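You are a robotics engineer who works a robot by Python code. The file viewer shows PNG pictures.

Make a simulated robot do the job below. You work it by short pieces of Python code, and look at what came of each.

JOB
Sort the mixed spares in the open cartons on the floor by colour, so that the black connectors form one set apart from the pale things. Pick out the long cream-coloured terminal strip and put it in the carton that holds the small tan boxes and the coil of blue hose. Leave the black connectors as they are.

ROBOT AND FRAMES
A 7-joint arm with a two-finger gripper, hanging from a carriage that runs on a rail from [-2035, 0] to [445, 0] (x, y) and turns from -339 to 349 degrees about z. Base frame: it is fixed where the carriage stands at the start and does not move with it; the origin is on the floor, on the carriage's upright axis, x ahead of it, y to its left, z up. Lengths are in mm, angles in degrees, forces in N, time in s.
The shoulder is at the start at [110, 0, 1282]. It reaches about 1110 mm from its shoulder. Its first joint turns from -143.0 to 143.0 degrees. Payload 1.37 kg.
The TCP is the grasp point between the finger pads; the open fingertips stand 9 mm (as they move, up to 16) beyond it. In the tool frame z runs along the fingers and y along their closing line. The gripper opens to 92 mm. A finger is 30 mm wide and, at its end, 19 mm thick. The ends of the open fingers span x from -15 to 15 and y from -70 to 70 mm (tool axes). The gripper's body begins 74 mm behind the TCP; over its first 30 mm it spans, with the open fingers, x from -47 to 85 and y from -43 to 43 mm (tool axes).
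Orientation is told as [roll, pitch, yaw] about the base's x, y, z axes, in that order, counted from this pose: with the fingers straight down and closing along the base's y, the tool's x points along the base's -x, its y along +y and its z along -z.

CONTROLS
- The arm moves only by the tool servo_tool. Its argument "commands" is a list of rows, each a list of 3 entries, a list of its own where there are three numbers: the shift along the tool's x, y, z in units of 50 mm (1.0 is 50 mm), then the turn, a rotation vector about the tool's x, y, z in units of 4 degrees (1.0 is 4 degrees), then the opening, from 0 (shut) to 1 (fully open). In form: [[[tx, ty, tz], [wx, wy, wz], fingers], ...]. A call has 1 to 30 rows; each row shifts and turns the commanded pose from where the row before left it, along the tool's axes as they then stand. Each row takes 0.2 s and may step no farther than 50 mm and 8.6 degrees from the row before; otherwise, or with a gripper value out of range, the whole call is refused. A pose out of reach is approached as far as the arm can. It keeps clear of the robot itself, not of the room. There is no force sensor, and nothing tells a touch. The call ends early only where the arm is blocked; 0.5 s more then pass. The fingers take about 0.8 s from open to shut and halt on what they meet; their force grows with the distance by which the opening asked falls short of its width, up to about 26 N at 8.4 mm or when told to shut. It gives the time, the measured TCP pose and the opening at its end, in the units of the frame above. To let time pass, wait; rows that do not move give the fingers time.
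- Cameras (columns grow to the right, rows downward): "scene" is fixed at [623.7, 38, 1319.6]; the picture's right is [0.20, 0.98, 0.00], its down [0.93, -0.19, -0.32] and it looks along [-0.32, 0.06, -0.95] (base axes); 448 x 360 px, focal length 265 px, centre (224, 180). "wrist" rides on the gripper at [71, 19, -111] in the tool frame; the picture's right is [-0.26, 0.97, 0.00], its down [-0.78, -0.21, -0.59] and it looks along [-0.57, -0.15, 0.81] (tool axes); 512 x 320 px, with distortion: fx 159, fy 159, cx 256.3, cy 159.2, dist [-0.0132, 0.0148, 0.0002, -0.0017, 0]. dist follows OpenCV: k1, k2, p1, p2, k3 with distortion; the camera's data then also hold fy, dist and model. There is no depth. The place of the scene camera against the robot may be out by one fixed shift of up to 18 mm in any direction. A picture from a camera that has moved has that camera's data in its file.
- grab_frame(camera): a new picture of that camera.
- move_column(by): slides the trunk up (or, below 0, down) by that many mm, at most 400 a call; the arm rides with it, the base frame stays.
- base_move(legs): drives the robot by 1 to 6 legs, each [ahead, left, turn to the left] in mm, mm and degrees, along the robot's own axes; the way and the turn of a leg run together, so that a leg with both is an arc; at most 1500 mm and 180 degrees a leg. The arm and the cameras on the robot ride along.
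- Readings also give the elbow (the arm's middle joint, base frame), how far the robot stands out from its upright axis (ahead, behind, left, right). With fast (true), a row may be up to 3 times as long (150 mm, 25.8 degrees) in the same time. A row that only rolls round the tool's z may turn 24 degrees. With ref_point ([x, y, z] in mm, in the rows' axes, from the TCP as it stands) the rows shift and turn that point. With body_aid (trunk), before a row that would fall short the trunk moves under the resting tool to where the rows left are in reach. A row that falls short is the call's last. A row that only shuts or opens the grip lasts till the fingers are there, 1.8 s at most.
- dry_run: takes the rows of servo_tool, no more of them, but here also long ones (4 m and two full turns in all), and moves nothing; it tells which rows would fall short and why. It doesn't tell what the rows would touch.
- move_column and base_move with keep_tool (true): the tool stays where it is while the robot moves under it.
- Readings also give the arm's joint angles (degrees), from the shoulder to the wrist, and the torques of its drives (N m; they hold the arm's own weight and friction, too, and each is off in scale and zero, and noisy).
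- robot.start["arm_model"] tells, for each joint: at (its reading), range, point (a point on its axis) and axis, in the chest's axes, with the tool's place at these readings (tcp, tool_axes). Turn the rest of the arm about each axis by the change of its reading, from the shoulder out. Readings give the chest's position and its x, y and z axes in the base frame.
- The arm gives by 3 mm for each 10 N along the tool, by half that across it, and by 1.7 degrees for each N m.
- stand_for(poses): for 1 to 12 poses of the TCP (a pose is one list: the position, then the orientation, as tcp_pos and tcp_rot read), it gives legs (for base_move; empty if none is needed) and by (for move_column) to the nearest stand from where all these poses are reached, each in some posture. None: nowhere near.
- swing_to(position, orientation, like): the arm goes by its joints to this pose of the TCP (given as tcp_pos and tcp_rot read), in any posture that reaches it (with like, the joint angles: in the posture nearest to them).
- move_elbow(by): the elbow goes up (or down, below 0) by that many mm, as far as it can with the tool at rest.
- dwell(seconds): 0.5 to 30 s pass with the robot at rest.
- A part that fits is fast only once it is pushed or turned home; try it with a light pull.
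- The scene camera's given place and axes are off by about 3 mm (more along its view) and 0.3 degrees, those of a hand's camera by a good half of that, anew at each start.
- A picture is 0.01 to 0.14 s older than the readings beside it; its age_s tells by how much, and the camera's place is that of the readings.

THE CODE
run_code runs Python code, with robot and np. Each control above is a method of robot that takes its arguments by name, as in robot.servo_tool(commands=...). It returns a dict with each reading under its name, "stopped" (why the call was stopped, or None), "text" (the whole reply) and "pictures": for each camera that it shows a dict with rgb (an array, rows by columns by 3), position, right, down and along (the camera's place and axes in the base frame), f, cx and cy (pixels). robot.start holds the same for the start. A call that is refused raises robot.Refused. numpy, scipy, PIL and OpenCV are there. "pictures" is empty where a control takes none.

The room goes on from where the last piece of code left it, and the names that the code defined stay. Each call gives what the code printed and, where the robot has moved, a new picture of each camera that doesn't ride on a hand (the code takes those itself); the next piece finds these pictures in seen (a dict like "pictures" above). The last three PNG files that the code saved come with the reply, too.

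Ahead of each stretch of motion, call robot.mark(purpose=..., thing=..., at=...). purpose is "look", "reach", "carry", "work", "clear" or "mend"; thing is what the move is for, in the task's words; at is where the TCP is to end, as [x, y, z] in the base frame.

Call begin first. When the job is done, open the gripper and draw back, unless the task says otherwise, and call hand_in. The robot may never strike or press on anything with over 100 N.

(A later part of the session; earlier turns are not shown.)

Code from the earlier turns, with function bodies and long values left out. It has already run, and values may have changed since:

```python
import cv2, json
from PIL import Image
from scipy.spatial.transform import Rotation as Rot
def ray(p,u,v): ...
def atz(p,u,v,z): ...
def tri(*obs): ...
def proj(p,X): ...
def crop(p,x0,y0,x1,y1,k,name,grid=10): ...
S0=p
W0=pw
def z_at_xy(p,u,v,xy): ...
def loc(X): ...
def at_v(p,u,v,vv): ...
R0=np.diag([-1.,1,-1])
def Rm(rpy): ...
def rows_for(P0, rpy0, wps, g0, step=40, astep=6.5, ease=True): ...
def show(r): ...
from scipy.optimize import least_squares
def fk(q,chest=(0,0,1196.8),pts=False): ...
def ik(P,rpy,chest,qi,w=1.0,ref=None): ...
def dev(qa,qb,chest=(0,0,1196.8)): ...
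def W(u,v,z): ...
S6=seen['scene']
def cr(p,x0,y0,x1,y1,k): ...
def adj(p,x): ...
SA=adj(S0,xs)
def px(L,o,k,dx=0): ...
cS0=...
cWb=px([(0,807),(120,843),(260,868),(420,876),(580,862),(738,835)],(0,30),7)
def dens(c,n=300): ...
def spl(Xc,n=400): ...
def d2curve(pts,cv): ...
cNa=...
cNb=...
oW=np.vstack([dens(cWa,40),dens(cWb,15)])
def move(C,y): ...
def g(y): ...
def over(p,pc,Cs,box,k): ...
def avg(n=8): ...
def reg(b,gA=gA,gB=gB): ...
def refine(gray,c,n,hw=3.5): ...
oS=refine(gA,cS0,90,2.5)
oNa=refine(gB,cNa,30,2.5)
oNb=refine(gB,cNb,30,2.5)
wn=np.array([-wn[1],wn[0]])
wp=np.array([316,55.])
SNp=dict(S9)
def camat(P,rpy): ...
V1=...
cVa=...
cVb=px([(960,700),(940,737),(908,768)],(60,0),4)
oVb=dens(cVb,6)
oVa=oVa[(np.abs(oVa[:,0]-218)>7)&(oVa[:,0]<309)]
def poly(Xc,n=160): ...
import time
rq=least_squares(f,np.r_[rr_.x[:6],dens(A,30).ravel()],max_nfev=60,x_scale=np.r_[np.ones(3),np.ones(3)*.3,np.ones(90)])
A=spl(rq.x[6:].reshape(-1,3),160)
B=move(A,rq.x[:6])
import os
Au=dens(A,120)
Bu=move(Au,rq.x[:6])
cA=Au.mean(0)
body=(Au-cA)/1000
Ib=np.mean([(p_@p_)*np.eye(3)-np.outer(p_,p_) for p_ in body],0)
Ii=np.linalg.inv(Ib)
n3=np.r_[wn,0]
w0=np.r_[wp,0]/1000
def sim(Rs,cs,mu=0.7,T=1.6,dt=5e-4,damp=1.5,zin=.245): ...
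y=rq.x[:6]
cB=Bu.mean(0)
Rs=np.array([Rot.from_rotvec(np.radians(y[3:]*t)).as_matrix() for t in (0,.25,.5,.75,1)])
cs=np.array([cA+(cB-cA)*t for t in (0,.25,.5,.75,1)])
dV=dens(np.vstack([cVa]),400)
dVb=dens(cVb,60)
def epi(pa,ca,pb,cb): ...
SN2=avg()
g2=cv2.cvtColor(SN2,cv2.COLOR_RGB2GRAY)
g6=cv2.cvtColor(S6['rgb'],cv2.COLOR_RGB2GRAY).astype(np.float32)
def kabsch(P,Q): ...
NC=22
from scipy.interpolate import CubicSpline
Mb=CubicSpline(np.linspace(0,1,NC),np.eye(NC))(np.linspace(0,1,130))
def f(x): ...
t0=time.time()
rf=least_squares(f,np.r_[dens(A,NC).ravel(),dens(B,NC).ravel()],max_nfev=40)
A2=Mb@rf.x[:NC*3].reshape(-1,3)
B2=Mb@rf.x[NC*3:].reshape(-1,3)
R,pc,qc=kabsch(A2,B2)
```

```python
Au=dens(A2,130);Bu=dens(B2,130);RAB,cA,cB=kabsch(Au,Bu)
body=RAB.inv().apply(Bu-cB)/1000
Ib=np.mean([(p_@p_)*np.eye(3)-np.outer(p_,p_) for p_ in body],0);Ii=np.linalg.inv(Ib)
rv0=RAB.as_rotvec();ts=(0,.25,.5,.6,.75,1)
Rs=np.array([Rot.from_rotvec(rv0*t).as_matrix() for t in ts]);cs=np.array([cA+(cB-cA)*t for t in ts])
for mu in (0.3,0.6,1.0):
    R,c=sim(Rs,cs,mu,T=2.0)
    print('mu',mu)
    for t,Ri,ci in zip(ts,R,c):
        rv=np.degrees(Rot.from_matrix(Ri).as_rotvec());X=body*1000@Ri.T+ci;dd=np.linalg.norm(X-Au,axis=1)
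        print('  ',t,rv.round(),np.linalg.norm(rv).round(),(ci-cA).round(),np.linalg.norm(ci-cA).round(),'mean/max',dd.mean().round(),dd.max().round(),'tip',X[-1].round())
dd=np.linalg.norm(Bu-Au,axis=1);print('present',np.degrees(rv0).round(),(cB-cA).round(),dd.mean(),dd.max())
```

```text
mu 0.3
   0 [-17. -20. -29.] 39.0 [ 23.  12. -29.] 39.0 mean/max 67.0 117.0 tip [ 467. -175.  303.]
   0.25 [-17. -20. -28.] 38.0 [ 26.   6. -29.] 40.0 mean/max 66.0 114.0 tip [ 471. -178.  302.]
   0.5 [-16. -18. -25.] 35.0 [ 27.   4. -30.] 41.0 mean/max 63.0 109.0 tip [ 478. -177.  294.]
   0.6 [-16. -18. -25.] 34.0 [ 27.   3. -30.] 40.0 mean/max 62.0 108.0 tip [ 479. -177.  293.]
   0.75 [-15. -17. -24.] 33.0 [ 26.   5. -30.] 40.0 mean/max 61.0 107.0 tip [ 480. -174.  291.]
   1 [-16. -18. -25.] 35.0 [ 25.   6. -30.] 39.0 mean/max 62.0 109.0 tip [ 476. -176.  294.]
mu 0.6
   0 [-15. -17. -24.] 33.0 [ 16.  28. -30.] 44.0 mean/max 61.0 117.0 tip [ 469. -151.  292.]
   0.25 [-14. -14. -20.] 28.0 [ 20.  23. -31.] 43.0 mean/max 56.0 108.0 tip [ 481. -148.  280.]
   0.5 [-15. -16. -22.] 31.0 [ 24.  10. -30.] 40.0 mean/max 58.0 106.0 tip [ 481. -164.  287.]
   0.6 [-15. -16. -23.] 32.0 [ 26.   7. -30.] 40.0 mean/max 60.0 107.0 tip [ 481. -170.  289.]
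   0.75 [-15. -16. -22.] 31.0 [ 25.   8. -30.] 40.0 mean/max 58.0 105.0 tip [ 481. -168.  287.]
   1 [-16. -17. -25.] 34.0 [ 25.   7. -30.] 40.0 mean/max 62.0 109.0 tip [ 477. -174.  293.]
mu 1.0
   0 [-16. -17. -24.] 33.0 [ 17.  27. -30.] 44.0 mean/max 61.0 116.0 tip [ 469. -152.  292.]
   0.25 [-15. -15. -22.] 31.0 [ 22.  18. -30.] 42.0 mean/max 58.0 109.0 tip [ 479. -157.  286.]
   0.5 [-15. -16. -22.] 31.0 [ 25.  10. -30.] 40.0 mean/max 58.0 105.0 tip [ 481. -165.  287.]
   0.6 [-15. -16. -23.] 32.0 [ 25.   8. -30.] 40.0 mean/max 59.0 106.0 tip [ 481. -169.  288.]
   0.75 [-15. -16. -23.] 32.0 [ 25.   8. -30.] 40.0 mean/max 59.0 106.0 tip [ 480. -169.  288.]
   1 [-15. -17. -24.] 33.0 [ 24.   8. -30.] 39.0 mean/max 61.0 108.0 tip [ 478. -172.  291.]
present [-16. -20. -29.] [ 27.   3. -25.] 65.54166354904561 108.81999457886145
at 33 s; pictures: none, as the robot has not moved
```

```python
rng=np.random.default_rng(1);Rs=[];cs=[];par=[]
while len(Rs)<260:
    t=rng.uniform(0.1,1);yaw=rng.uniform(-10,35)
    R=Rot.from_rotvec([0,0,np.radians(yaw)])*Rot.from_rotvec(rv0*t+np.radians(rng.normal(0,3,3)));c=cA+np.r_[rng.uniform(-25,45),rng.uniform(-40,40),0]
    X=R.apply(body*1000)+c;s=(X[:,:2]-wp)@wn
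    near=(s>-5)&(s<10)
    if not near.any() or s[-1]<15: continue
    dz=max(4.5-X[:,2].min(),372-X[near,2].min());c=c+[0,0,dz+1]
    if X[:,2].min()+dz>25: continue
    Rs.append(R.as_matrix());cs.append(c);par.append((t,yaw))
Rs=np.array(Rs);cs=np.array(cs);out={}
t0=time.time()
for mu in (0.4,0.9):
    R,c=sim(Rs,cs,mu,T=1.8);out[mu]=(R,c)
    ang=np.degrees(Rot.from_matrix(R).magnitude());sh=np.linalg.norm(c-cA,axis=1)
    print(mu,time.time()-t0,np.percentile(ang,[0,5,25,50,75]).round(),(sh<48).sum())
    for i in [i for i in np.argsort(ang) if sh[i]<50][:8]:
        X=body*1000@R[i].T+c[i]
        print('  ',i,np.degrees(Rot.from_matrix(Rs[i]).as_rotvec()).round(),(cs[i]-cA).round(),'->',np.degrees(Rot.from_matrix(R[i]).as_rotvec()).round(),ang[i].round(),(c[i]-cA).round(),sh[i].round(),'tip',X[-1].round())
```

```text
0.4 27.534846544265747 [17. 22. 28. 35. 40.] 68
   235 [ -3. -13. -17.] [31.  0.  4.] -> [-13. -13. -14.] 23.0 [ 30.  21. -31.] 48.0 tip [ 492. -133.  275.]
   71 [ -7. -11. -21.] [44.  2. -7.] -> [-13. -12. -16.] 23.0 [ 28.  15. -31.] 44.0 tip [ 492. -144.  273.]
   171 [ -9. -18. -25.] [28. 17. -5.] -> [-13. -11. -16.] 24.0 [ 24.  30. -31.] 49.0 tip [ 488. -131.  273.]
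   231 [-10.  -9. -12.] [ 21.  23. -21.] -> [-13. -13. -16.] 25.0 [ 25.  27. -31.] 48.0 tip [ 487. -133.  276.]
   101 [-8. -4. -1.] [ 27.   3. -19.] -> [-13. -14. -15.] 25.0 [ 37.  10. -31.] 49.0 tip [ 496. -146.  280.]
   116 [ 0. -1. -3.] [ 21. -22.   4.] -> [-13. -12. -17.] 25.0 [ 31.   9. -31.] 44.0 tip [ 495. -156.  273.]
   250 [-13. -15. -17.] [ 31.  17. -25.] -> [-13. -14. -16.] 25.0 [ 31.  20. -31.] 48.0 tip [ 490. -138.  279.]
   226 [-5. -2.  3.] [ 19.   5. -11.] -> [-14. -15. -15.] 25.0 [ 33.  19. -31.] 49.0 tip [ 490. -136.  282.]
0.9 50.21217703819275 [ 5. 21. 27. 34. 42.] 65
   71 [ -7. -11. -21.] [44.  2. -7.] -> [-10.  -8. -15.] 20.0 [ 37.  16. -23.] 47.0 tip [ 507. -147.  272.]
   231 [-10.  -9. -12.] [ 21.  23. -21.] -> [-13. -12. -15.] 24.0 [ 25.  29. -31.] 49.0 tip [ 487. -129.  275.]
   101 [-8. -4. -1.] [ 27.   3. -19.] -> [-13. -14. -15.] 24.0 [ 37.  11. -31.] 49.0 tip [ 496. -144.  279.]
   116 [ 0. -1. -3.] [ 21. -22.   4.] -> [-13. -12. -17.] 25.0 [ 30.  10. -31.] 44.0 tip [ 494. -155.  274.]
   35 [-5. -2. -6.] [ 20.   5. -10.] -> [-13. -11. -18.] 25.0 [ 26.  22. -30.] 45.0 tip [ 492. -146.  273.]
   250 [-13. -15. -17.] [ 31.  17. -25.] -> [-13. -14. -16.] 25.0 [ 31.  20. -31.] 48.0 tip [ 490. -138.  280.]
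   182 [ -8.  -8. -19.] [ 37. -21. -13.] -> [-13. -10. -20.] 25.0 [ 37.  -7. -28.] 47.0 tip [ 504. -181.  273.]
   127 [-15. -20. -23.] [ 43.  -7. -25.] -> [-14. -15. -16.] 26.0 [ 37.  -2. -30.] 48.0 tip [ 494. -161.  283.]
at 33 s; pictures: none, as the robot has not moved
```

```python
Rt,ct=out[0.4][0][71],out[0.4][1][71]
Xt=body*1000@Rt.T+ct
Rd=Rot.from_matrix(Rt)*RAB.inv();print('delta',np.degrees(Rd.as_rotvec()).round(1))
print(np.hstack([Bu,Xt,((Xt[:,:2]-wp)@wn)[:,None]])[np.r_[0:130:10,129]].round().astype(int))
def grip_pts(w):
    P=[]
    for s in(-1,1):
        for z,yo in((15,w/2+19),(0,w/2+22),(-25,max(w/2+26,44)),(-50,48),(-74,43)):
            for x in(-15,15):P.append([x,s*yo,z])
    for z in(-74,-104):
        for x in np.linspace(-47,85,9):
            for y_ in np.linspace(-43,43,7):P.append([x,y_,z])
    P+=[[71+a,19+b,-111+c_] for a in(-20,25) for b in(-25,25) for c_ in(-20,15)]
    return np.array(P,float)
ld=np.array([855-449,-111+277.]);ld/=np.linalg.norm(ld);ln=np.array([-ld[1],ld[0]])
def clear(P,R,w,cab):
    X=grip_pts(w)@R.T+P;s=(X[:,:2]-wp)@wn
    d1=np.hypot(s-np.clip(s,0,5),np.maximum(X[:,2]-367,0)).min()
    l=(X[:,:2]-[449,-277])@ln;d2=np.hypot(l-np.clip(l,0,5),np.maximum(X[:,2]-367,0)).min()
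    sb=(np.array([557,-77])-wp)@wn;d3=np.hypot(np.maximum(sb-s,0),np.maximum(X[:,2]-322,0)).min()
    d4=np.linalg.norm(X[20:,None]-cab[None],axis=2).min()-5
    return np.round([d1,d2,d3,d4])
ig=127;Gc=Bu[ig];tg=Bu[129]-Bu[124];tg/=np.linalg.norm(tg);print(Gc.round(),tg.round(2))
def frame(a,b):
    z=-(np.array([0,0,1.])+np.tan(np.radians(a))*np.array([.72,.69,0])+np.tan(np.radians(b))*np.array([.69,-.72,0]));z/=np.linalg.norm(z)
    y_=np.cross(tg,z);y_/=np.linalg.norm(y_);y_*=np.sign(y_[0]);return np.stack([np.cross(y_,z),y_,z],1)
def rpy_of(R): return Rot.from_matrix(R@R0).as_euler('xyz',degrees=True)
for a in(5,10,15,20):
    for b in(0,10,20):
        R=frame(a,b);print(a,b,rpy_of(R).round(),clear(Gc,R,26,Bu),clear(Xt[ig],Rd.as_matrix()@R,30,Xt))
```

```text
delta [ 2.9  9.8 12.6]
[[  57 -320   75   83 -358  103 -370]
 [ 121 -345   29  141 -366   46 -319]
 [ 197 -362    3  213 -366    6 -252]
 [ 274 -353   14  287 -340    4 -174]
 [ 326 -291   27  326 -268   14 -111]
 [ 354 -218   53  342 -192   39  -68]
 [ 364 -147   92  343 -121   82  -40]
 [ 353  -80  139  327  -60  134  -33]
 [ 336  -30  202  310  -18  202  -32]
 [ 315  -11  279  300   -6  283  -37]
 [ 328  -29  357  330  -23  356  -16]
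 [ 377  -85  377  393  -68  364   26]
 [ 426 -144  349  447 -113  324   59]
 [ 471 -187  308  492 -144  273   89]]
[ 461. -177.  317.] [ 0.59 -0.58 -0.56]
5 0 [ -5.   0. -41.] [ 0. 36. 80. 17.] [14. 45. 24. 17.]
5 10 [ -4.  10. -42.] [ 1. 21. 78. 35.] [29. 30. 13. 35.]
5 20 [ -4.  20. -43.] [ 3.  6. 71. 51.] [39. 18.  5. 51.]
10 0 [-10.   1. -38.] [ 2. 39. 78. 18.] [20. 49. 17. 18.]
10 10 [ -9.  11. -40.] [ 4. 24. 73. 35.] [35. 35.  7. 35.]
10 20 [ -8.  21. -42.] [ 5.  9. 64. 51.] [39. 23.  2. 51.]
15 0 [-15.   3. -35.] [ 6. 40. 72. 20.] [26. 53. 10. 20.]
15 10 [-13.  12. -38.] [ 5. 26. 65. 36.] [40. 40.  2. 36.]
15 20 [-12.  21. -41.] [ 5. 11. 58. 52.] [40. 27.  0. 52.]
20 0 [-19.   5. -32.] [ 6. 42. 63. 21.] [32. 57.  3. 21.]
20 10 [-18.  13. -36.] [ 5. 27. 58. 37.] [41. 45.  0. 37.]
20 20 [-17.  22. -40.] [ 5. 12. 52. 53.] [41. 32.  0. 53.]
at 33 s; pictures: none, as the robot has not moved
```

```python
Rg=frame(13,4);rg=rpy_of(Rg);print(rg.round(1))
pre=Gc+np.array([10,4,185.])
robot.mark(purpose='mend',thing='loose black cable over the carton rim',at=pre.tolist())
cur=robot.base_move(legs=[[120,0,0]]);show(cur)
V2=robot.grab_frame(camera='wrist')['pictures']['wrist']
rr=rows_for(cur['tcp_pos'],cur['tcp_rot'],[(pre,rg,.28)],.6,step=36)
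d=robot.dry_run(commands=rr)['text'];print(d)
if d.startswith('every'):
    cur=robot.servo_tool(commands=rr);show(cur)
    V3=robot.grab_frame(camera='wrist')['pictures']['wrist']
    Image.fromarray(over(V2,V2,[(Bu[::2],(255,0,0))],(100,0,400,220),4)).save('a.png')
    Image.fromarray(over(V3,V3,[(Bu[::2],(255,0,0))],(100,0,400,220),4)).save('b.png');os.remove('/tmp/t.png')
```

```text
[-12.2   6.  -37.4]
{'stopped': None, 'time_s': 34.6, 'tcp_pos': [343.3, -59.0, 502.4], 'tcp_rot': [-0.2, 0.1, -30.2], 'grip_width': 56.8, 'joint angles': [27.9, -13.4, -5.4, 33.8, -8.5, -31.6, -5.4], 'elbow': [162.9, 70.0, 793.2], 'trunk travel left (down, up)': [-153.0, 428.0]}
every row is in reach
{'stopped': None, 'time_s': 36.5, 'tcp_pos': [471.2, -174.2, 501.7], 'tcp_rot': [-12.5, 6.0, -37.7], 'grip_width': 27.3, 'joint angles': [26.6, -2.4, -3.1, 27.2, -18.3, -36.3, 5.2], 'elbow': [331.7, -28.1, 770.9], 'trunk travel left (down, up)': [-153.0, 428.0]}
at 36 s; pictures: scene, a.png, b.png
```

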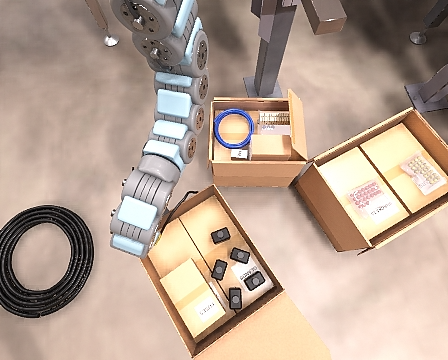

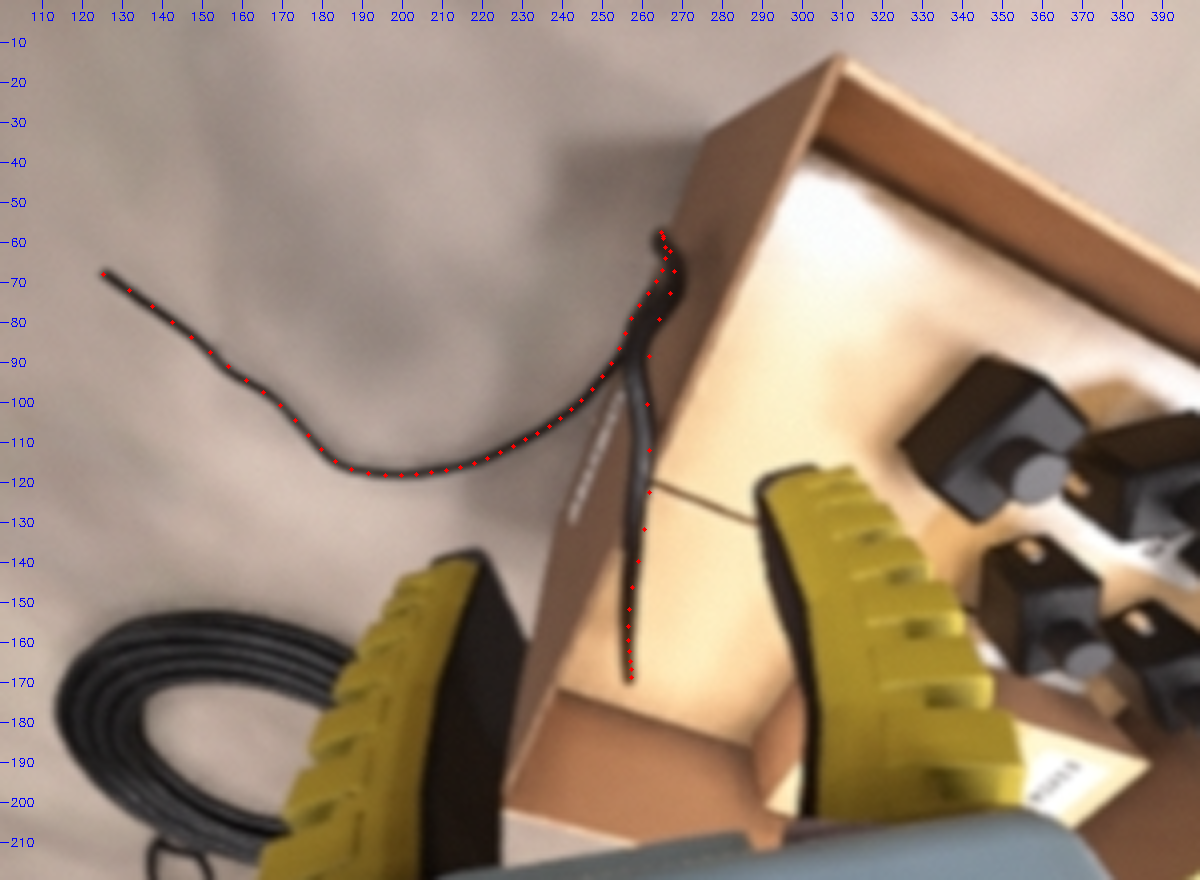

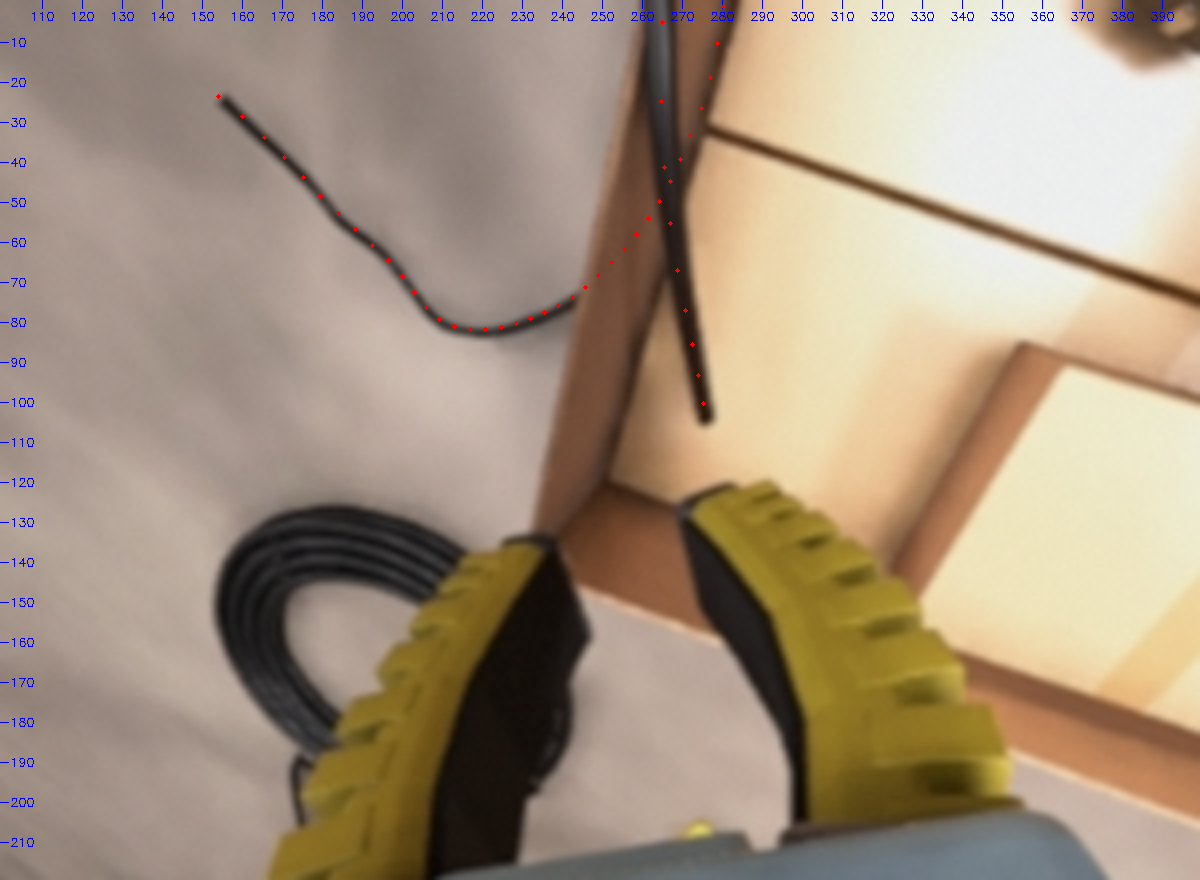

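```python
print('tip',tri((SA,*cNb[-1]),(V1,*cVb[-1]),(V2,256.7,169.5),(V3,275.7,104.3)))
print('A rim',tri((V2,225,201),(V3,231.5,139),(SA,127.5,236.5)))
robot.mark(purpose='mend',thing='loose black cable over the carton rim',at=(np.array(cur['tcp_pos'])+[0,0,-120]).tolist())
cur=robot.move_column(by=-120);show(cur)
V4=robot.grab_frame(camera='wrist')['pictures']['wrist']
Image.fromarray(over(V4,V4,[(Bu[::2],(255,0,0))],(100,0,400,220),4)).save('b.png');os.remove('/tmp/t.png')
```

```text
tip (array([ 470.9, -187.9,  306.2]), [1.2, 0.7, 1.4, 0.9])
A rim (array([ 449.2, -275.2,  364.7]), [0.8, 1.9, 1.3])
{'stopped': None, 'time_s': 38.5, 'tcp_pos': [471.2, -172.9, 381.6], 'tcp_rot': [-12.3, 5.9, -37.5], 'grip_width': 27.3, 'joint angles': [26.6, -2.4, -3.1, 27.2, -18.3, -36.3, 5.2], 'elbow': [331.1, -25.3, 646.8], 'trunk travel left (down, up)': [-33.0, 548.0]}
at 39 s; pictures: scene, b.png
```

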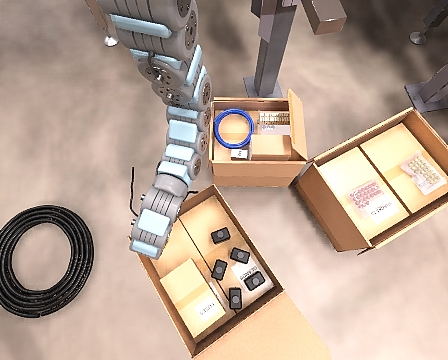

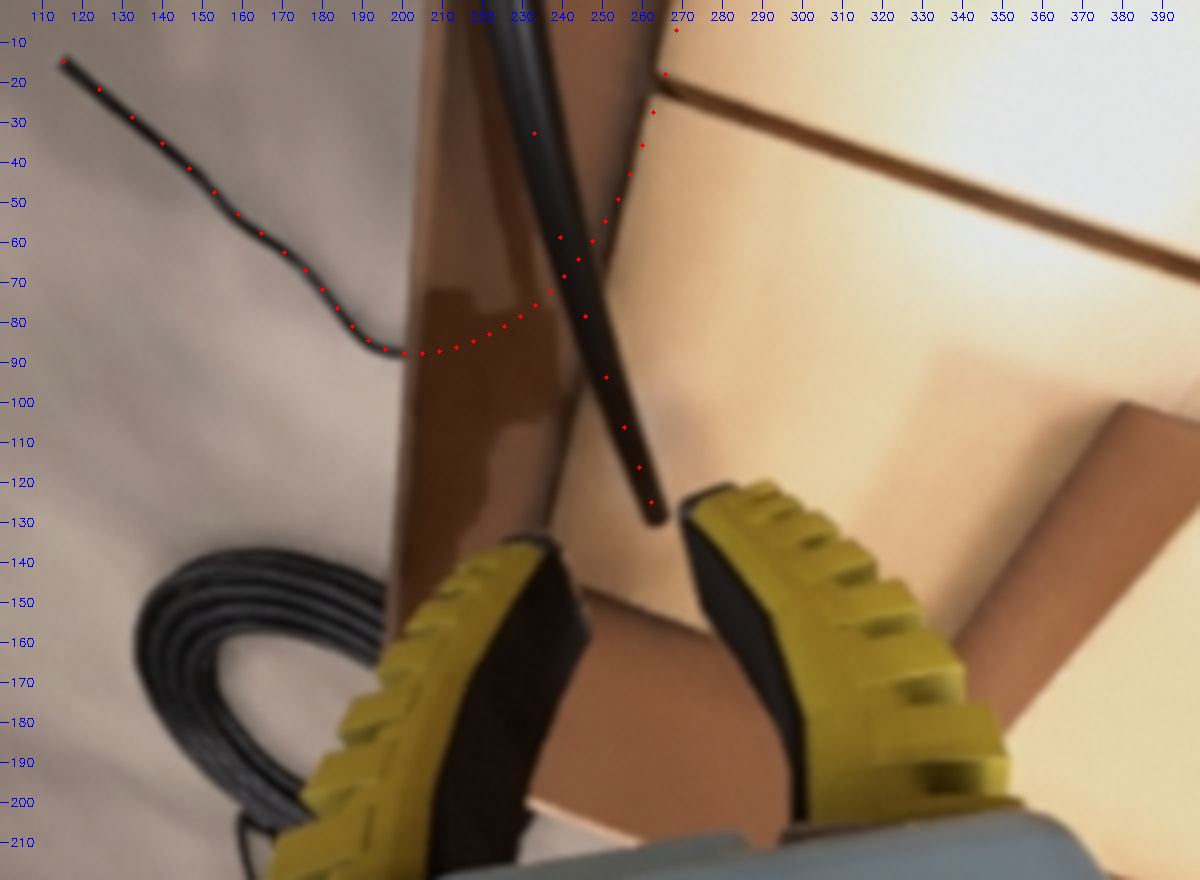

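```python
G2=Gc+Rg[:,1]*2.5
rr=rows_for(cur['tcp_pos'],cur['tcp_rot'],[(G2-Rg[:,2]*35+Rg[:,1]*1,rg,.28),(G2,rg,.28)],.28,step=18)
d=robot.dry_run(commands=rr)['text'];print(d,G2)
robot.mark(purpose='mend',thing='loose black cable over the carton rim',at=G2.tolist())
cur=robot.servo_tool(commands=rr);show(cur)
V5=robot.grab_frame(camera='wrist')['pictures']['wrist']
Image.fromarray(over(V5,V5,[(Bu[::2],(255,0,0))],(100,0,400,220),4)).save('a.png')
if cur['stopped'] is None and np.linalg.norm(np.array(cur['tcp_pos'])-G2)<4:
    cur=robot.servo_tool(commands=[[[0,0,0],[0,0,0],0.0]]);show(cur)
    V6=robot.grab_frame(camera='wrist')['pictures']['wrist']
    Image.fromarray(over(V6,V6,[(Bu[::2],(255,0,0))],(100,0,400,220),4)).save('b.png')
os.remove('/tmp/t.png')
```

```text
every row is in reach [ 462.46785656 -175.37382533  316.35409374]
{'stopped': None, 'time_s': 40.2, 'tcp_pos': [462.3, -175.1, 315.5], 'tcp_rot': [-11.9, 6.0, -37.5], 'grip_width': 27.3, 'joint angles': [29.9, -1.6, -2.8, 22.9, -16.8, -31.4, 6.9], 'elbow': [335.8, -32.6, 628.6], 'trunk travel left (down, up)': [-33.0, 548.0]}
Traceback (most recent call last):
  File "code42", line 8, in <module>
    Image.fromarray(over(V5,V5,[(Bu[::2],(255,0,0))],(100,0,400,220),4)).save('a.png')
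                    ~~~~^^^^^^^^^^^^^^^^^^^^^^^^^^^^^^^^^^^^^^^^^^^^^^^
  File "code26", line 37, in over
    for q_ in proj(pc,C):cv2.circle(im,(int((q_[0]-box[0]+.5)*k),int((q_[1]-box[1]+.5)*k)),2,col,-1)
                         ~~~~~~~~~~^^^^^^^^^^^^^^^^^^^^^^^^^^^^^^^^^^^^^^^^^^^^^^^^^^^^^^^^^^^^^^^^^
cv2.error: OpenCV(4.12.0) :-1: error: (-5:Bad argument) in function 'circle'
> Overload resolution failed:
>  - Can't parse 'center'. Sequence item with index 1 has a wrong type
>  - Can't parse 'center'. Sequence item with index 1 has a wrong type
at 40 s; pictures: scene, t.png
```

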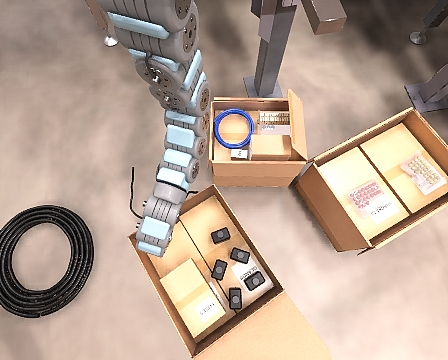

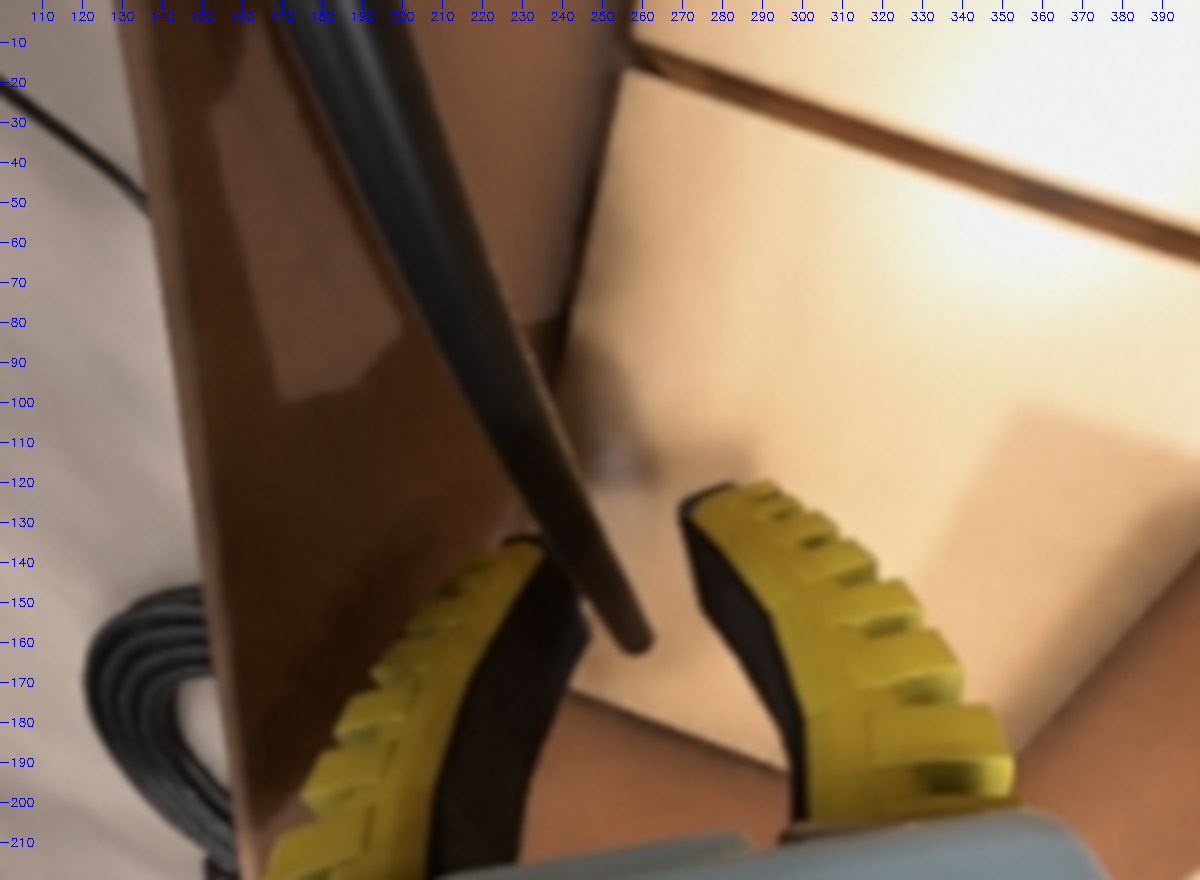

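```python
def over(p,pc,Cs,box,k):
    im=cr(p,*box,k);os.remove('/tmp/t.png')
    for C,col in Cs:
        for q_ in proj(pc,C):
            if np.abs(q_).max()<2000:cv2.circle(im,(int((q_[0]-box[0]+.5)*k),int((q_[1]-box[1]+.5)*k)),2,col,-1)
    return im
E=Xt[ig]+[0,0,3];Re=Rd.as_matrix()@Rg;Rmid=Rot.from_rotvec(Rd.as_rotvec()*.5).as_matrix()@Rg
print(E,rpy_of(Re),clear(E,Re,28,Xt))
rr=rows_for(cur['tcp_pos'],cur['tcp_rot'],[((Gc+E)/2+[0,0,8],rpy_of(Rmid),0),(E,rpy_of(Re),0)],0,step=8,astep=2.2)
d=robot.dry_run(commands=rr)['text'];print(len(rr),d)
robot.mark(purpose='mend',thing='loose black cable over the carton rim',at=E.tolist())
cur=robot.servo_tool(commands=[[[0,0,0],[0,0,0],0.0]]);show(cur)
if d.startswith('every') and cur['grip_width']>2:
    cur=robot.servo_tool(commands=rr);show(cur)
V7=robot.grab_frame(camera='wrist')['pictures']['wrist'];S10=robot.grab_frame(camera='scene')['pictures']['scene']
Image.fromarray(over(V7,V7,[(Xt[::2],(255,0,0))],(0,0,512,320),2.5)).save('b.png')
Image.fromarray(over(S10,SA,[(Xt,(255,0,0)),(Au[::2],(0,200,0)),(Bu[::2],(0,0,255))],(100,155,220,260),7)).save('a.png')
```

```text
[ 482.43146726 -136.82895417  287.50342356] [-14.83284353  15.85336422 -25.23339071] [31. 47. 12. 28.]
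10 every row is in reach
{'stopped': None, 'time_s': 41.7, 'tcp_pos': [462.6, -175.6, 315.7], 'tcp_rot': [-11.9, 5.9, -37.2], 'grip_width': 1.0, 'joint angles': [29.8, -1.6, -2.8, 22.9, -16.7, -31.4, 6.6], 'elbow': [331.9, -31.2, 630.6], 'trunk travel left (down, up)': [-33.0, 548.0]}
at 42 s; pictures: scene, b.png, a.png
```

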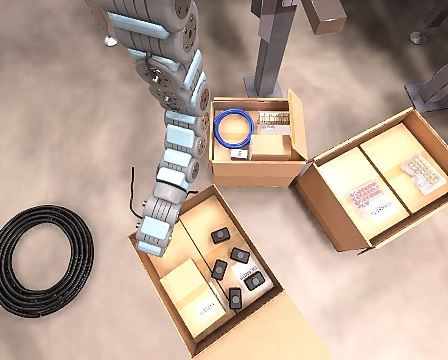

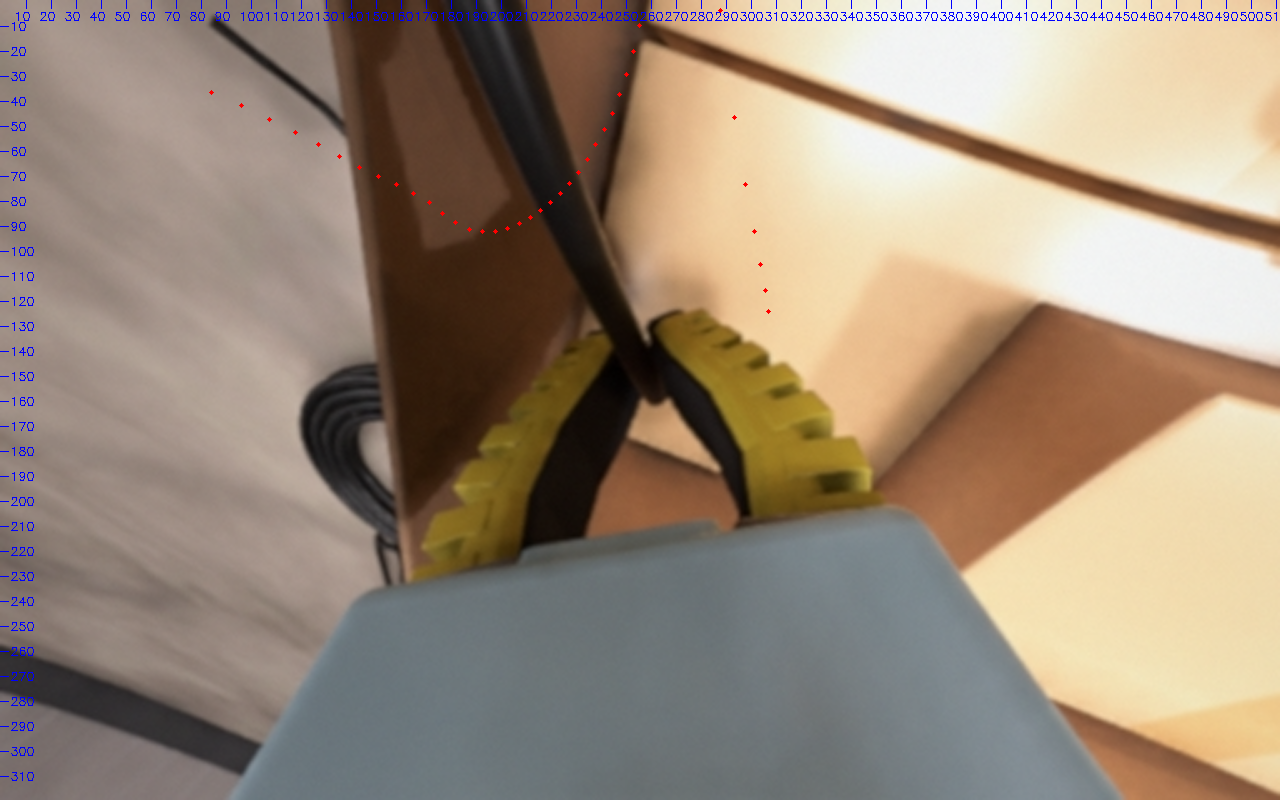

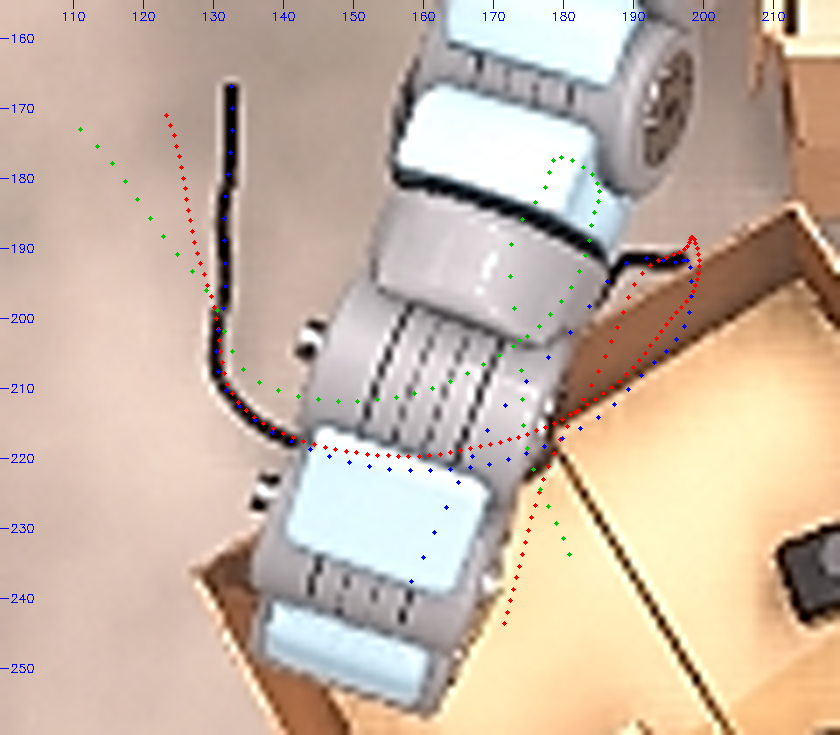

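```python
Image.fromarray(np.hstack([cr(V5,215,100,305,190,8),cr(V7,215,100,305,190,8)])).save('a.png');os.remove('/tmp/t.png')
Rc=Rm(cur['tcp_rot']);Pc=np.array(cur['tcp_pos'])
print(((Bu[122:]-Pc)@Rc).round(1))
print(proj(V7,[Pc+Rc@np.array(v) for v in([0,0,0],[15,0,15],[-15,0,15],[-15,0,0],[15,0,0])]).round(1))
```

```text
[[ 36.5  -3.  -20.6]
 [ 29.2  -2.9 -16.7]
 [ 22.   -2.7 -12.7]
 [ 14.7  -2.6  -8.7]
 [  7.5  -2.5  -4.7]
 [  0.3  -2.5  -0.6]
 [ -6.9  -2.6   3.4]
 [-14.1  -2.9   7.4]]
[[255.6 149.5]
 [251.1 126.1]
 [259.8 153.8]
 [260.1 163.1]
 [250.6 134.1]]
at 42 s; pictures: a.png
```

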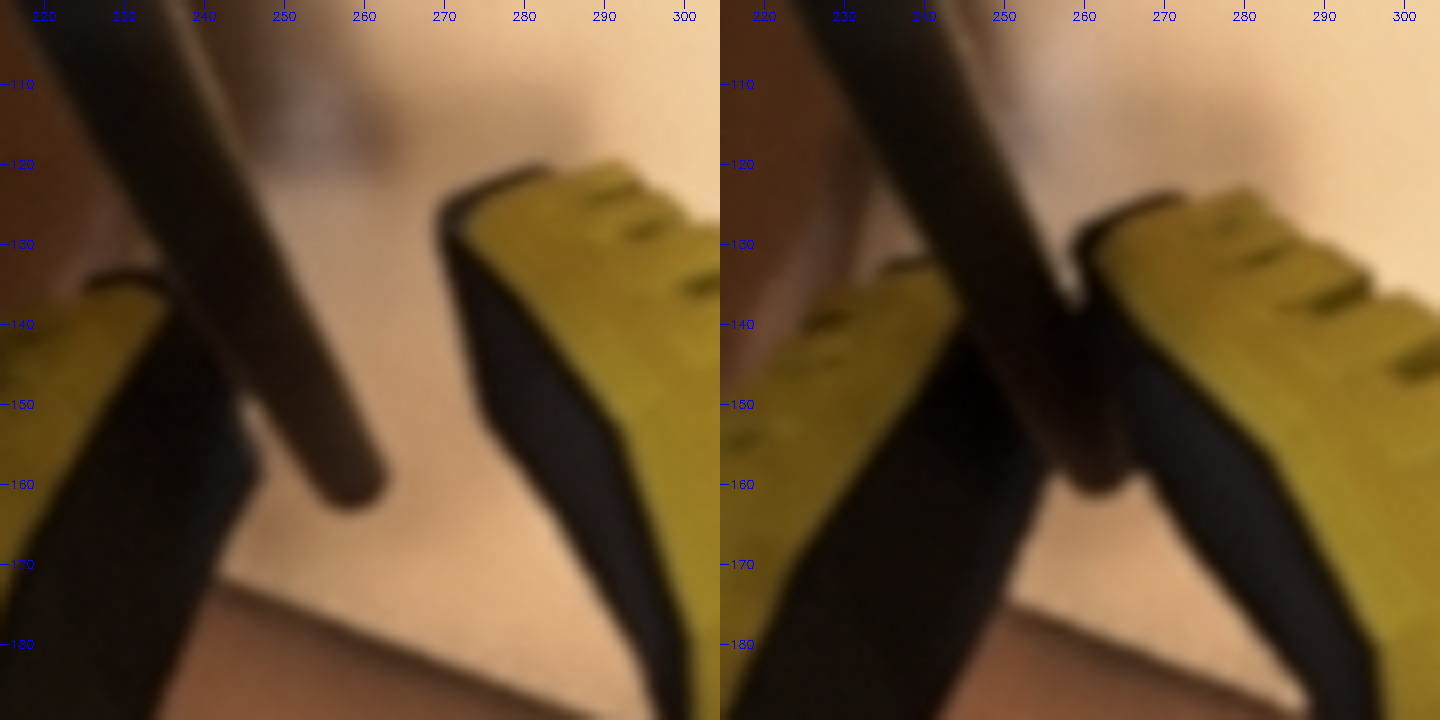

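```python
def simd(paths,mu,firm,T1=2.0,T2=1.2,dt=5e-4,damp=1.5,zin=.245):
    nb=len(paths);R=np.repeat(RAB.as_matrix()[None],nb,0);c=np.repeat(cB[None],nb,0)/1000.;v=np.zeros_like(c);w=np.zeros_like(c);S=np.zeros((nb,len(body),3));k=8000.;rad=.0045
    D=np.array([p_[0] for p_ in paths])/1000;H=np.array([p_[1] for p_ in paths])/1000;Wv=np.radians(np.array([p_[2] for p_ in paths]));tip0=Bu[128]/1000;Rr=None
    for it in range(int((T1+T2)/dt)):
        t=it*dt;r=np.einsum('bij,pj->bpi',R,body);X=r+c[:,None];s=(X-w0)@n3;z=X[...,2]
        dx=s-np.clip(s,0,.005);dz=z-np.minimum(z,.367);dw=np.hypot(dx,dz)+1e-9
        df=np.where(s>.0025,z-zin,z);usew=dw<df;pen=rad-np.where(usew,dw,df);bi,pi=np.nonzero(pen>0)
        nw=(dx[bi,pi]/dw[bi,pi])[:,None]*n3+(dz[bi,pi]/dw[bi,pi])[:,None]*np.array([0,0,1.])
        nn=np.where(usew[bi,pi][:,None],nw,[0,0,1.]);rr=r[bi,pi]
        V=v[bi]+np.cross(w[bi],rr);vn=(V*nn).sum(1);Fn=np.maximum(k*pen[bi,pi]-30*vn,0)
        Vt=V-vn[:,None]*nn;s_=S[bi,pi]+Vt*dt;s_-=(s_*nn).sum(1)[:,None]*nn
        Ft=-k*s_-30*Vt;mag=np.linalg.norm(Ft,axis=1)+1e-12;Ft*=np.minimum(1,mu*Fn/mag)[:,None]
        s_*=np.minimum(1,mu*Fn/k/(np.linalg.norm(s_,axis=1)+1e-12))[:,None];S[:]=0;S[bi,pi]=s_
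        Fc=Ft+Fn[:,None]*nn;F=np.zeros_like(c);M=np.zeros_like(c);np.add.at(F,bi,Fc);np.add.at(M,bi,np.cross(rr,Fc))
        if t<T1:
            a=min(1,t/(T1-.3));tg_=tip0+D*a+np.outer(H,[0,0,1])*np.sin(np.pi*a)
            Fg=1500*(tg_-X[:,128])-20*(v+np.cross(w,r[:,128]));F+=Fg;M+=np.cross(r[:,128],Fg)
            if firm and it%10==0: e=(Rot.from_rotvec(Wv*a)*RAB*Rot.from_matrix(R).inv()).as_rotvec()
            if firm: M+=firm*e-.1*w
            Rr=(R,c*1000)
        v+=dt*(F+[0,0,-9.81]-damp*v);w+=dt*(np.einsum('bij,jk,blk,bl->bi',R,Ii,R,M)-damp*w);c=c+dt*v;R=Rot.from_rotvec(w*dt).as_matrix()@R
    return R,c*1000,Rr
paths=[([dx,dy,dz],h,[3,10,13]) for dx,dy in((21,40),(30,25),(40,20),(25,10),(10,45),(40,45)) for dz,h in((-30,8),(-10,15),(15,20))]
tab=[]
for mu,firm in((.4,0),(.9,0),(.4,8),(.9,8)):
    R,c,_=simd(paths,mu,firm);tab.append(np.stack([np.degrees(Rot.from_matrix(R).magnitude()),np.linalg.norm(c-cA,axis=1)],1))
for p_,t_ in zip(paths,np.hstack(tab)):print(p_[:2],t_.round().astype(int))
```

```text
([21, 40, -30], 8) [26 44 27 43 26 44 27 43]
([21, 40, -10], 15) [29 56 29 54 23 50 23 50]
([21, 40, 15], 20) [30 88 31 77 21 59 21 60]
([30, 25, -30], 8) [24 46 25 44 24 46 25 44]
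([30, 25, -10], 15) [24 59 24 53 21 52 21 52]
([30, 25, 15], 20) [30 94 29 76 21 60 21 63]
([40, 20, -30], 8) [23 51 24 46 23 52 24 47]
([40, 20, -10], 15) [21 68 21 59 21 59 20 57]
([40, 20, 15], 20) [ 27 102  24  80  20  67  19  67]
([25, 10, -30], 8) [26 42 26 41 27 45 27 42]
([25, 10, -10], 15) [25 53 25 47 26 52 23 49]
([25, 10, 15], 20) [34 87 25 62 22 58 21 59]
([10, 45, -30], 8) [34 42 33 41 33 42 33 41]
([10, 45, -10], 15) [34 51 35 50 29 47 29 48]
([10, 45, 15], 20) [32 78 34 71 22 56 23 57]
([40, 45, -30], 8) [21 55 22 51 21 54 22 50]
([40, 45, -10], 15) [22 74 21 67 18 61 18 62]
([40, 45, 15], 20) [26 94 25 91 19 64 20 67]
at 42 s; pictures: none, as the robot has not moved
```

```python
E=Gc+np.array([25,25,-28.]);print(clear(E,Re,28,Xt))
rr=rows_for(cur['tcp_pos'],cur['tcp_rot'],[((Gc+E)/2+[0,0,7],rpy_of(Rmid),0),(E,rpy_of(Re),0)],0,step=8,astep=2.2)
d=robot.dry_run(commands=rr)['text'];print(len(rr),d)
robot.mark(purpose='mend',thing='loose black cable over the carton rim',at=E.tolist())
if d.startswith('every'):
    cur=robot.servo_tool(commands=rr);show(cur)
V8=robot.grab_frame(camera='wrist')['pictures']['wrist'];S11=robot.grab_frame(camera='scene')['pictures']['scene']
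Image.fromarray(over(V8,V8,[(Xt[::2],(255,0,0))],(0,0,512,320),2.5)).save('b.png')
Image.fromarray(over(S11,SA,[(Xt,(255,0,0)),(Au[::2],(0,200,0)),(Bu[::2],(0,0,255))],(100,155,220,260),7)).save('a.png')
```

```text
[31. 31. 14. 32.]
10 every row is in reach
{'stopped': None, 'time_s': 45.1, 'tcp_pos': [484.6, -151.9, 289.5], 'tcp_rot': [-15.0, 16.2, -25.5], 'grip_width': 1.3, 'joint angles': [22.7, 2.2, -2.9, 17.4, -19.5, -31.2, 4.0], 'elbow': [390.6, -37.7, 629.8], 'trunk travel left (down, up)': [-33.0, 548.0]}
at 45 s; pictures: scene, b.png, a.png
```

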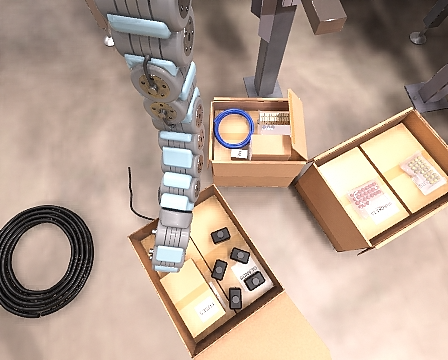

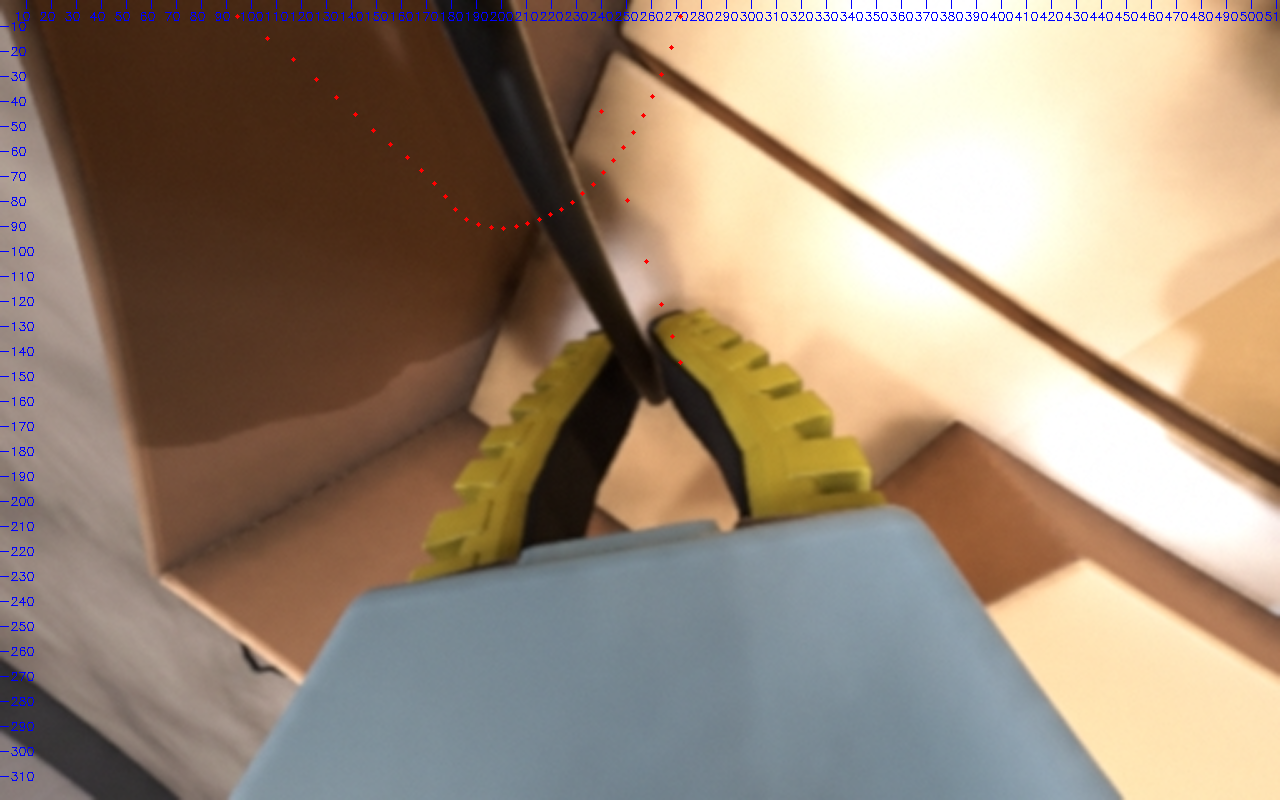

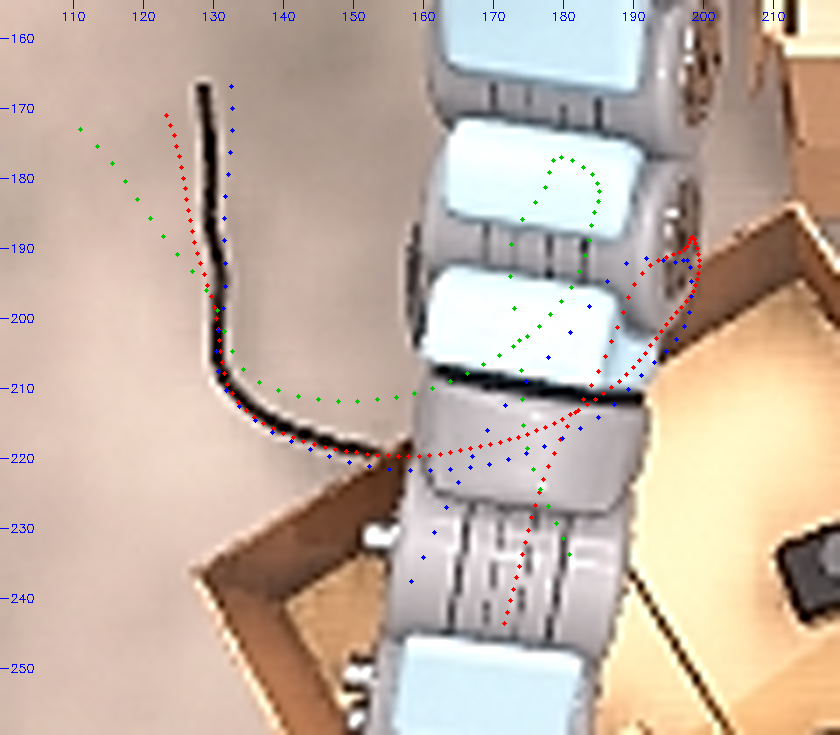

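```python
Pg=np.array([462.6,-175.6,315.7]);Rg0=Rm([-11.9,5.9,-37.2])
def rigid(P,R): return (Bu-Pg)@Rg0@R.T+P
def rep(X):
    R,_,qc=kabsch(Au,X);s=(X[:,:2]-wp)@wn;near=(s>-4)&(s<9)
    return dict(rot=np.degrees(R.magnitude()).round(),com=np.linalg.norm(qc-cA).round(),zmin=X[:,2].min().round(),rim=X[near,2].min().round(),wall=s[40:95].max().round(),end=proj(SA,X[0])[0].round(1),dend=np.linalg.norm(X[0]-Au[0]).round(),dtip=np.linalg.norm(X[-1]-Au[-1]).round())
Pc=np.array(cur['tcp_pos']);Rc=Rm(cur['tcp_rot'])
print('B',rep(Bu));print('Xt',rep(Xt));print('now rigid',rep(rigid(Pc,Rc)))
for yaw in(10,15,20):
  for P in([478,-125,302],[472,-115,305],[480,-115,305]):
    R=Rot.from_rotvec([0,0,np.radians(yaw)]).as_matrix()@Rc;X=rigid(np.array(P),R);print(yaw,P,clear(np.array(P),R,5,X),{k:np.array(v).tolist() for k,v in rep(X).items()})
```

```text
B {'rot': np.float64(39.0), 'com': np.float64(38.0), 'zmin': np.float64(3.0), 'rim': np.float64(375.0), 'wall': np.float64(-14.0), 'end': array([132.5, 166.9]), 'dend': np.float64(105.0), 'dtip': np.float64(95.0)}
Xt {'rot': np.float64(23.0), 'com': np.float64(44.0), 'zmin': np.float64(4.0), 'rim': np.float64(370.0), 'wall': np.float64(-28.0), 'end': array([123.3, 170.9]), 'dend': np.float64(57.0), 'dtip': np.float64(49.0)}
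now rigid {'rot': np.float64(24.0), 'com': np.float64(36.0), 'zmin': np.float64(14.0), 'rim': np.float64(377.0), 'wall': np.float64(-32.0), 'end': array([119.2, 170.4]), 'dend': np.float64(41.0), 'dtip': np.float64(66.0)}
10 [478, -125, 302] [42. 65. 25. 25.] {'rot': 18.0, 'com': 32.0, 'zmin': 26.0, 'rim': 386.0, 'wall': -51.0, 'end': [110.3, 178.4], 'dend': 36.0, 'dtip': 47.0}
10 [472, -115, 305] [44. 77. 29. 25.] {'rot': 18.0, 'com': 26.0, 'zmin': 29.0, 'rim': 386.0, 'wall': -53.0, 'end': [112.1, 176.6], 'dend': 34.0, 'dtip': 41.0}
10 [480, -115, 305] [47. 74. 28. 25.] {'rot': 18.0, 'com': 33.0, 'zmin': 29.0, 'rim': 390.0, 'wall': -45.0, 'end': [112.2, 178.2], 'dend': 41.0, 'dtip': 45.0}
15 [478, -125, 302] [42. 69. 26. 25.] {'rot': 17.0, 'com': 42.0, 'zmin': 26.0, 'rim': 381.0, 'wall': -56.0, 'end': [104.2, 184.8], 'dend': 68.0, 'dtip': 47.0}
15 [472, -115, 305] [43. 81. 29. 25.] {'rot': 17.0, 'com': 32.0, 'zmin': 29.0, 'rim': 384.0, 'wall': -58.0, 'end': [106.0, 183.1], 'dend': 60.0, 'dtip': 41.0}
15 [480, -115, 305] [47. 78. 28. 25.] {'rot': 17.0, 'com': 40.0, 'zmin': 29.0, 'rim': 386.0, 'wall': -50.0, 'end': [106.1, 184.6], 'dend': 67.0, 'dtip': 45.0}
20 [478, -125, 302] [41. 73. 26. 25.] {'rot': 18.0, 'com': 55.0, 'zmin': 26.0, 'rim': 378.0, 'wall': -58.0, 'end': [98.5, 191.8], 'dend': 106.0, 'dtip': 47.0}
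20 [472, -115, 305] [42. 85. 30. 25.] {'rot': 18.0, 'com': 44.0, 'zmin': 29.0, 'rim': 381.0, 'wall': -59.0, 'end': [100.3, 190.0], 'dend': 97.0, 'dtip': 41.0}
20 [480, -115, 305] [46. 82. 28. 25.] {'rot': 18.0, 'com': 51.0, 'zmin': 29.0, 'rim': 384.0, 'wall': -52.0, 'end': [100.4, 191.6], 'dend': 104.0, 'dtip': 45.0}
at 45 s; pictures: none, as the robot has not moved
```

```python
P2=np.array([474,-118,302.]);R2=Rot.from_rotvec([0,0,np.radians(12)]).as_matrix()@Rc
rr=rows_for(cur['tcp_pos'],cur['tcp_rot'],[(P2,rpy_of(R2),0)],0,step=8,astep=2.2)
d=robot.dry_run(commands=rr)['text'];print(len(rr),d)
robot.mark(purpose='mend',thing='loose black cable over the carton rim',at=P2.tolist())
if d.startswith('every'):
    cur=robot.servo_tool(commands=rr);show(cur)
V9=robot.grab_frame(camera='wrist')['pictures']['wrist'];S12=robot.grab_frame(camera='scene')['pictures']['scene']
Xr=rigid(np.array(cur['tcp_pos']),Rm(cur['tcp_rot']))
Image.fromarray(over(V9,V9,[(Xr[::2],(255,0,0))],(0,0,512,320),2.5)).save('b.png')
Image.fromarray(over(S12,SA,[(Xt,(255,0,0)),(Au[::2],(0,200,0)),(Bu[::2],(0,0,255)),(Xr[::2],(255,255,0))],(100,155,220,260),7)).save('a.png')
```

```text
8 every row is in reach
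{'stopped': None, 'time_s': 50.3, 'tcp_pos': [473.9, -118.1, 300.7], 'tcp_rot': [-14.9, 16.1, -13.2], 'grip_width': 0.8, 'joint angles': [15.1, -0.2, -3.2, 20.4, -21.7, -32.2, -2.6], 'elbow': [354.9, -6.6, 624.4], 'trunk travel left (down, up)': [-33.0, 548.0]}
at 50 s; pictures: scene, b.png, a.png
```

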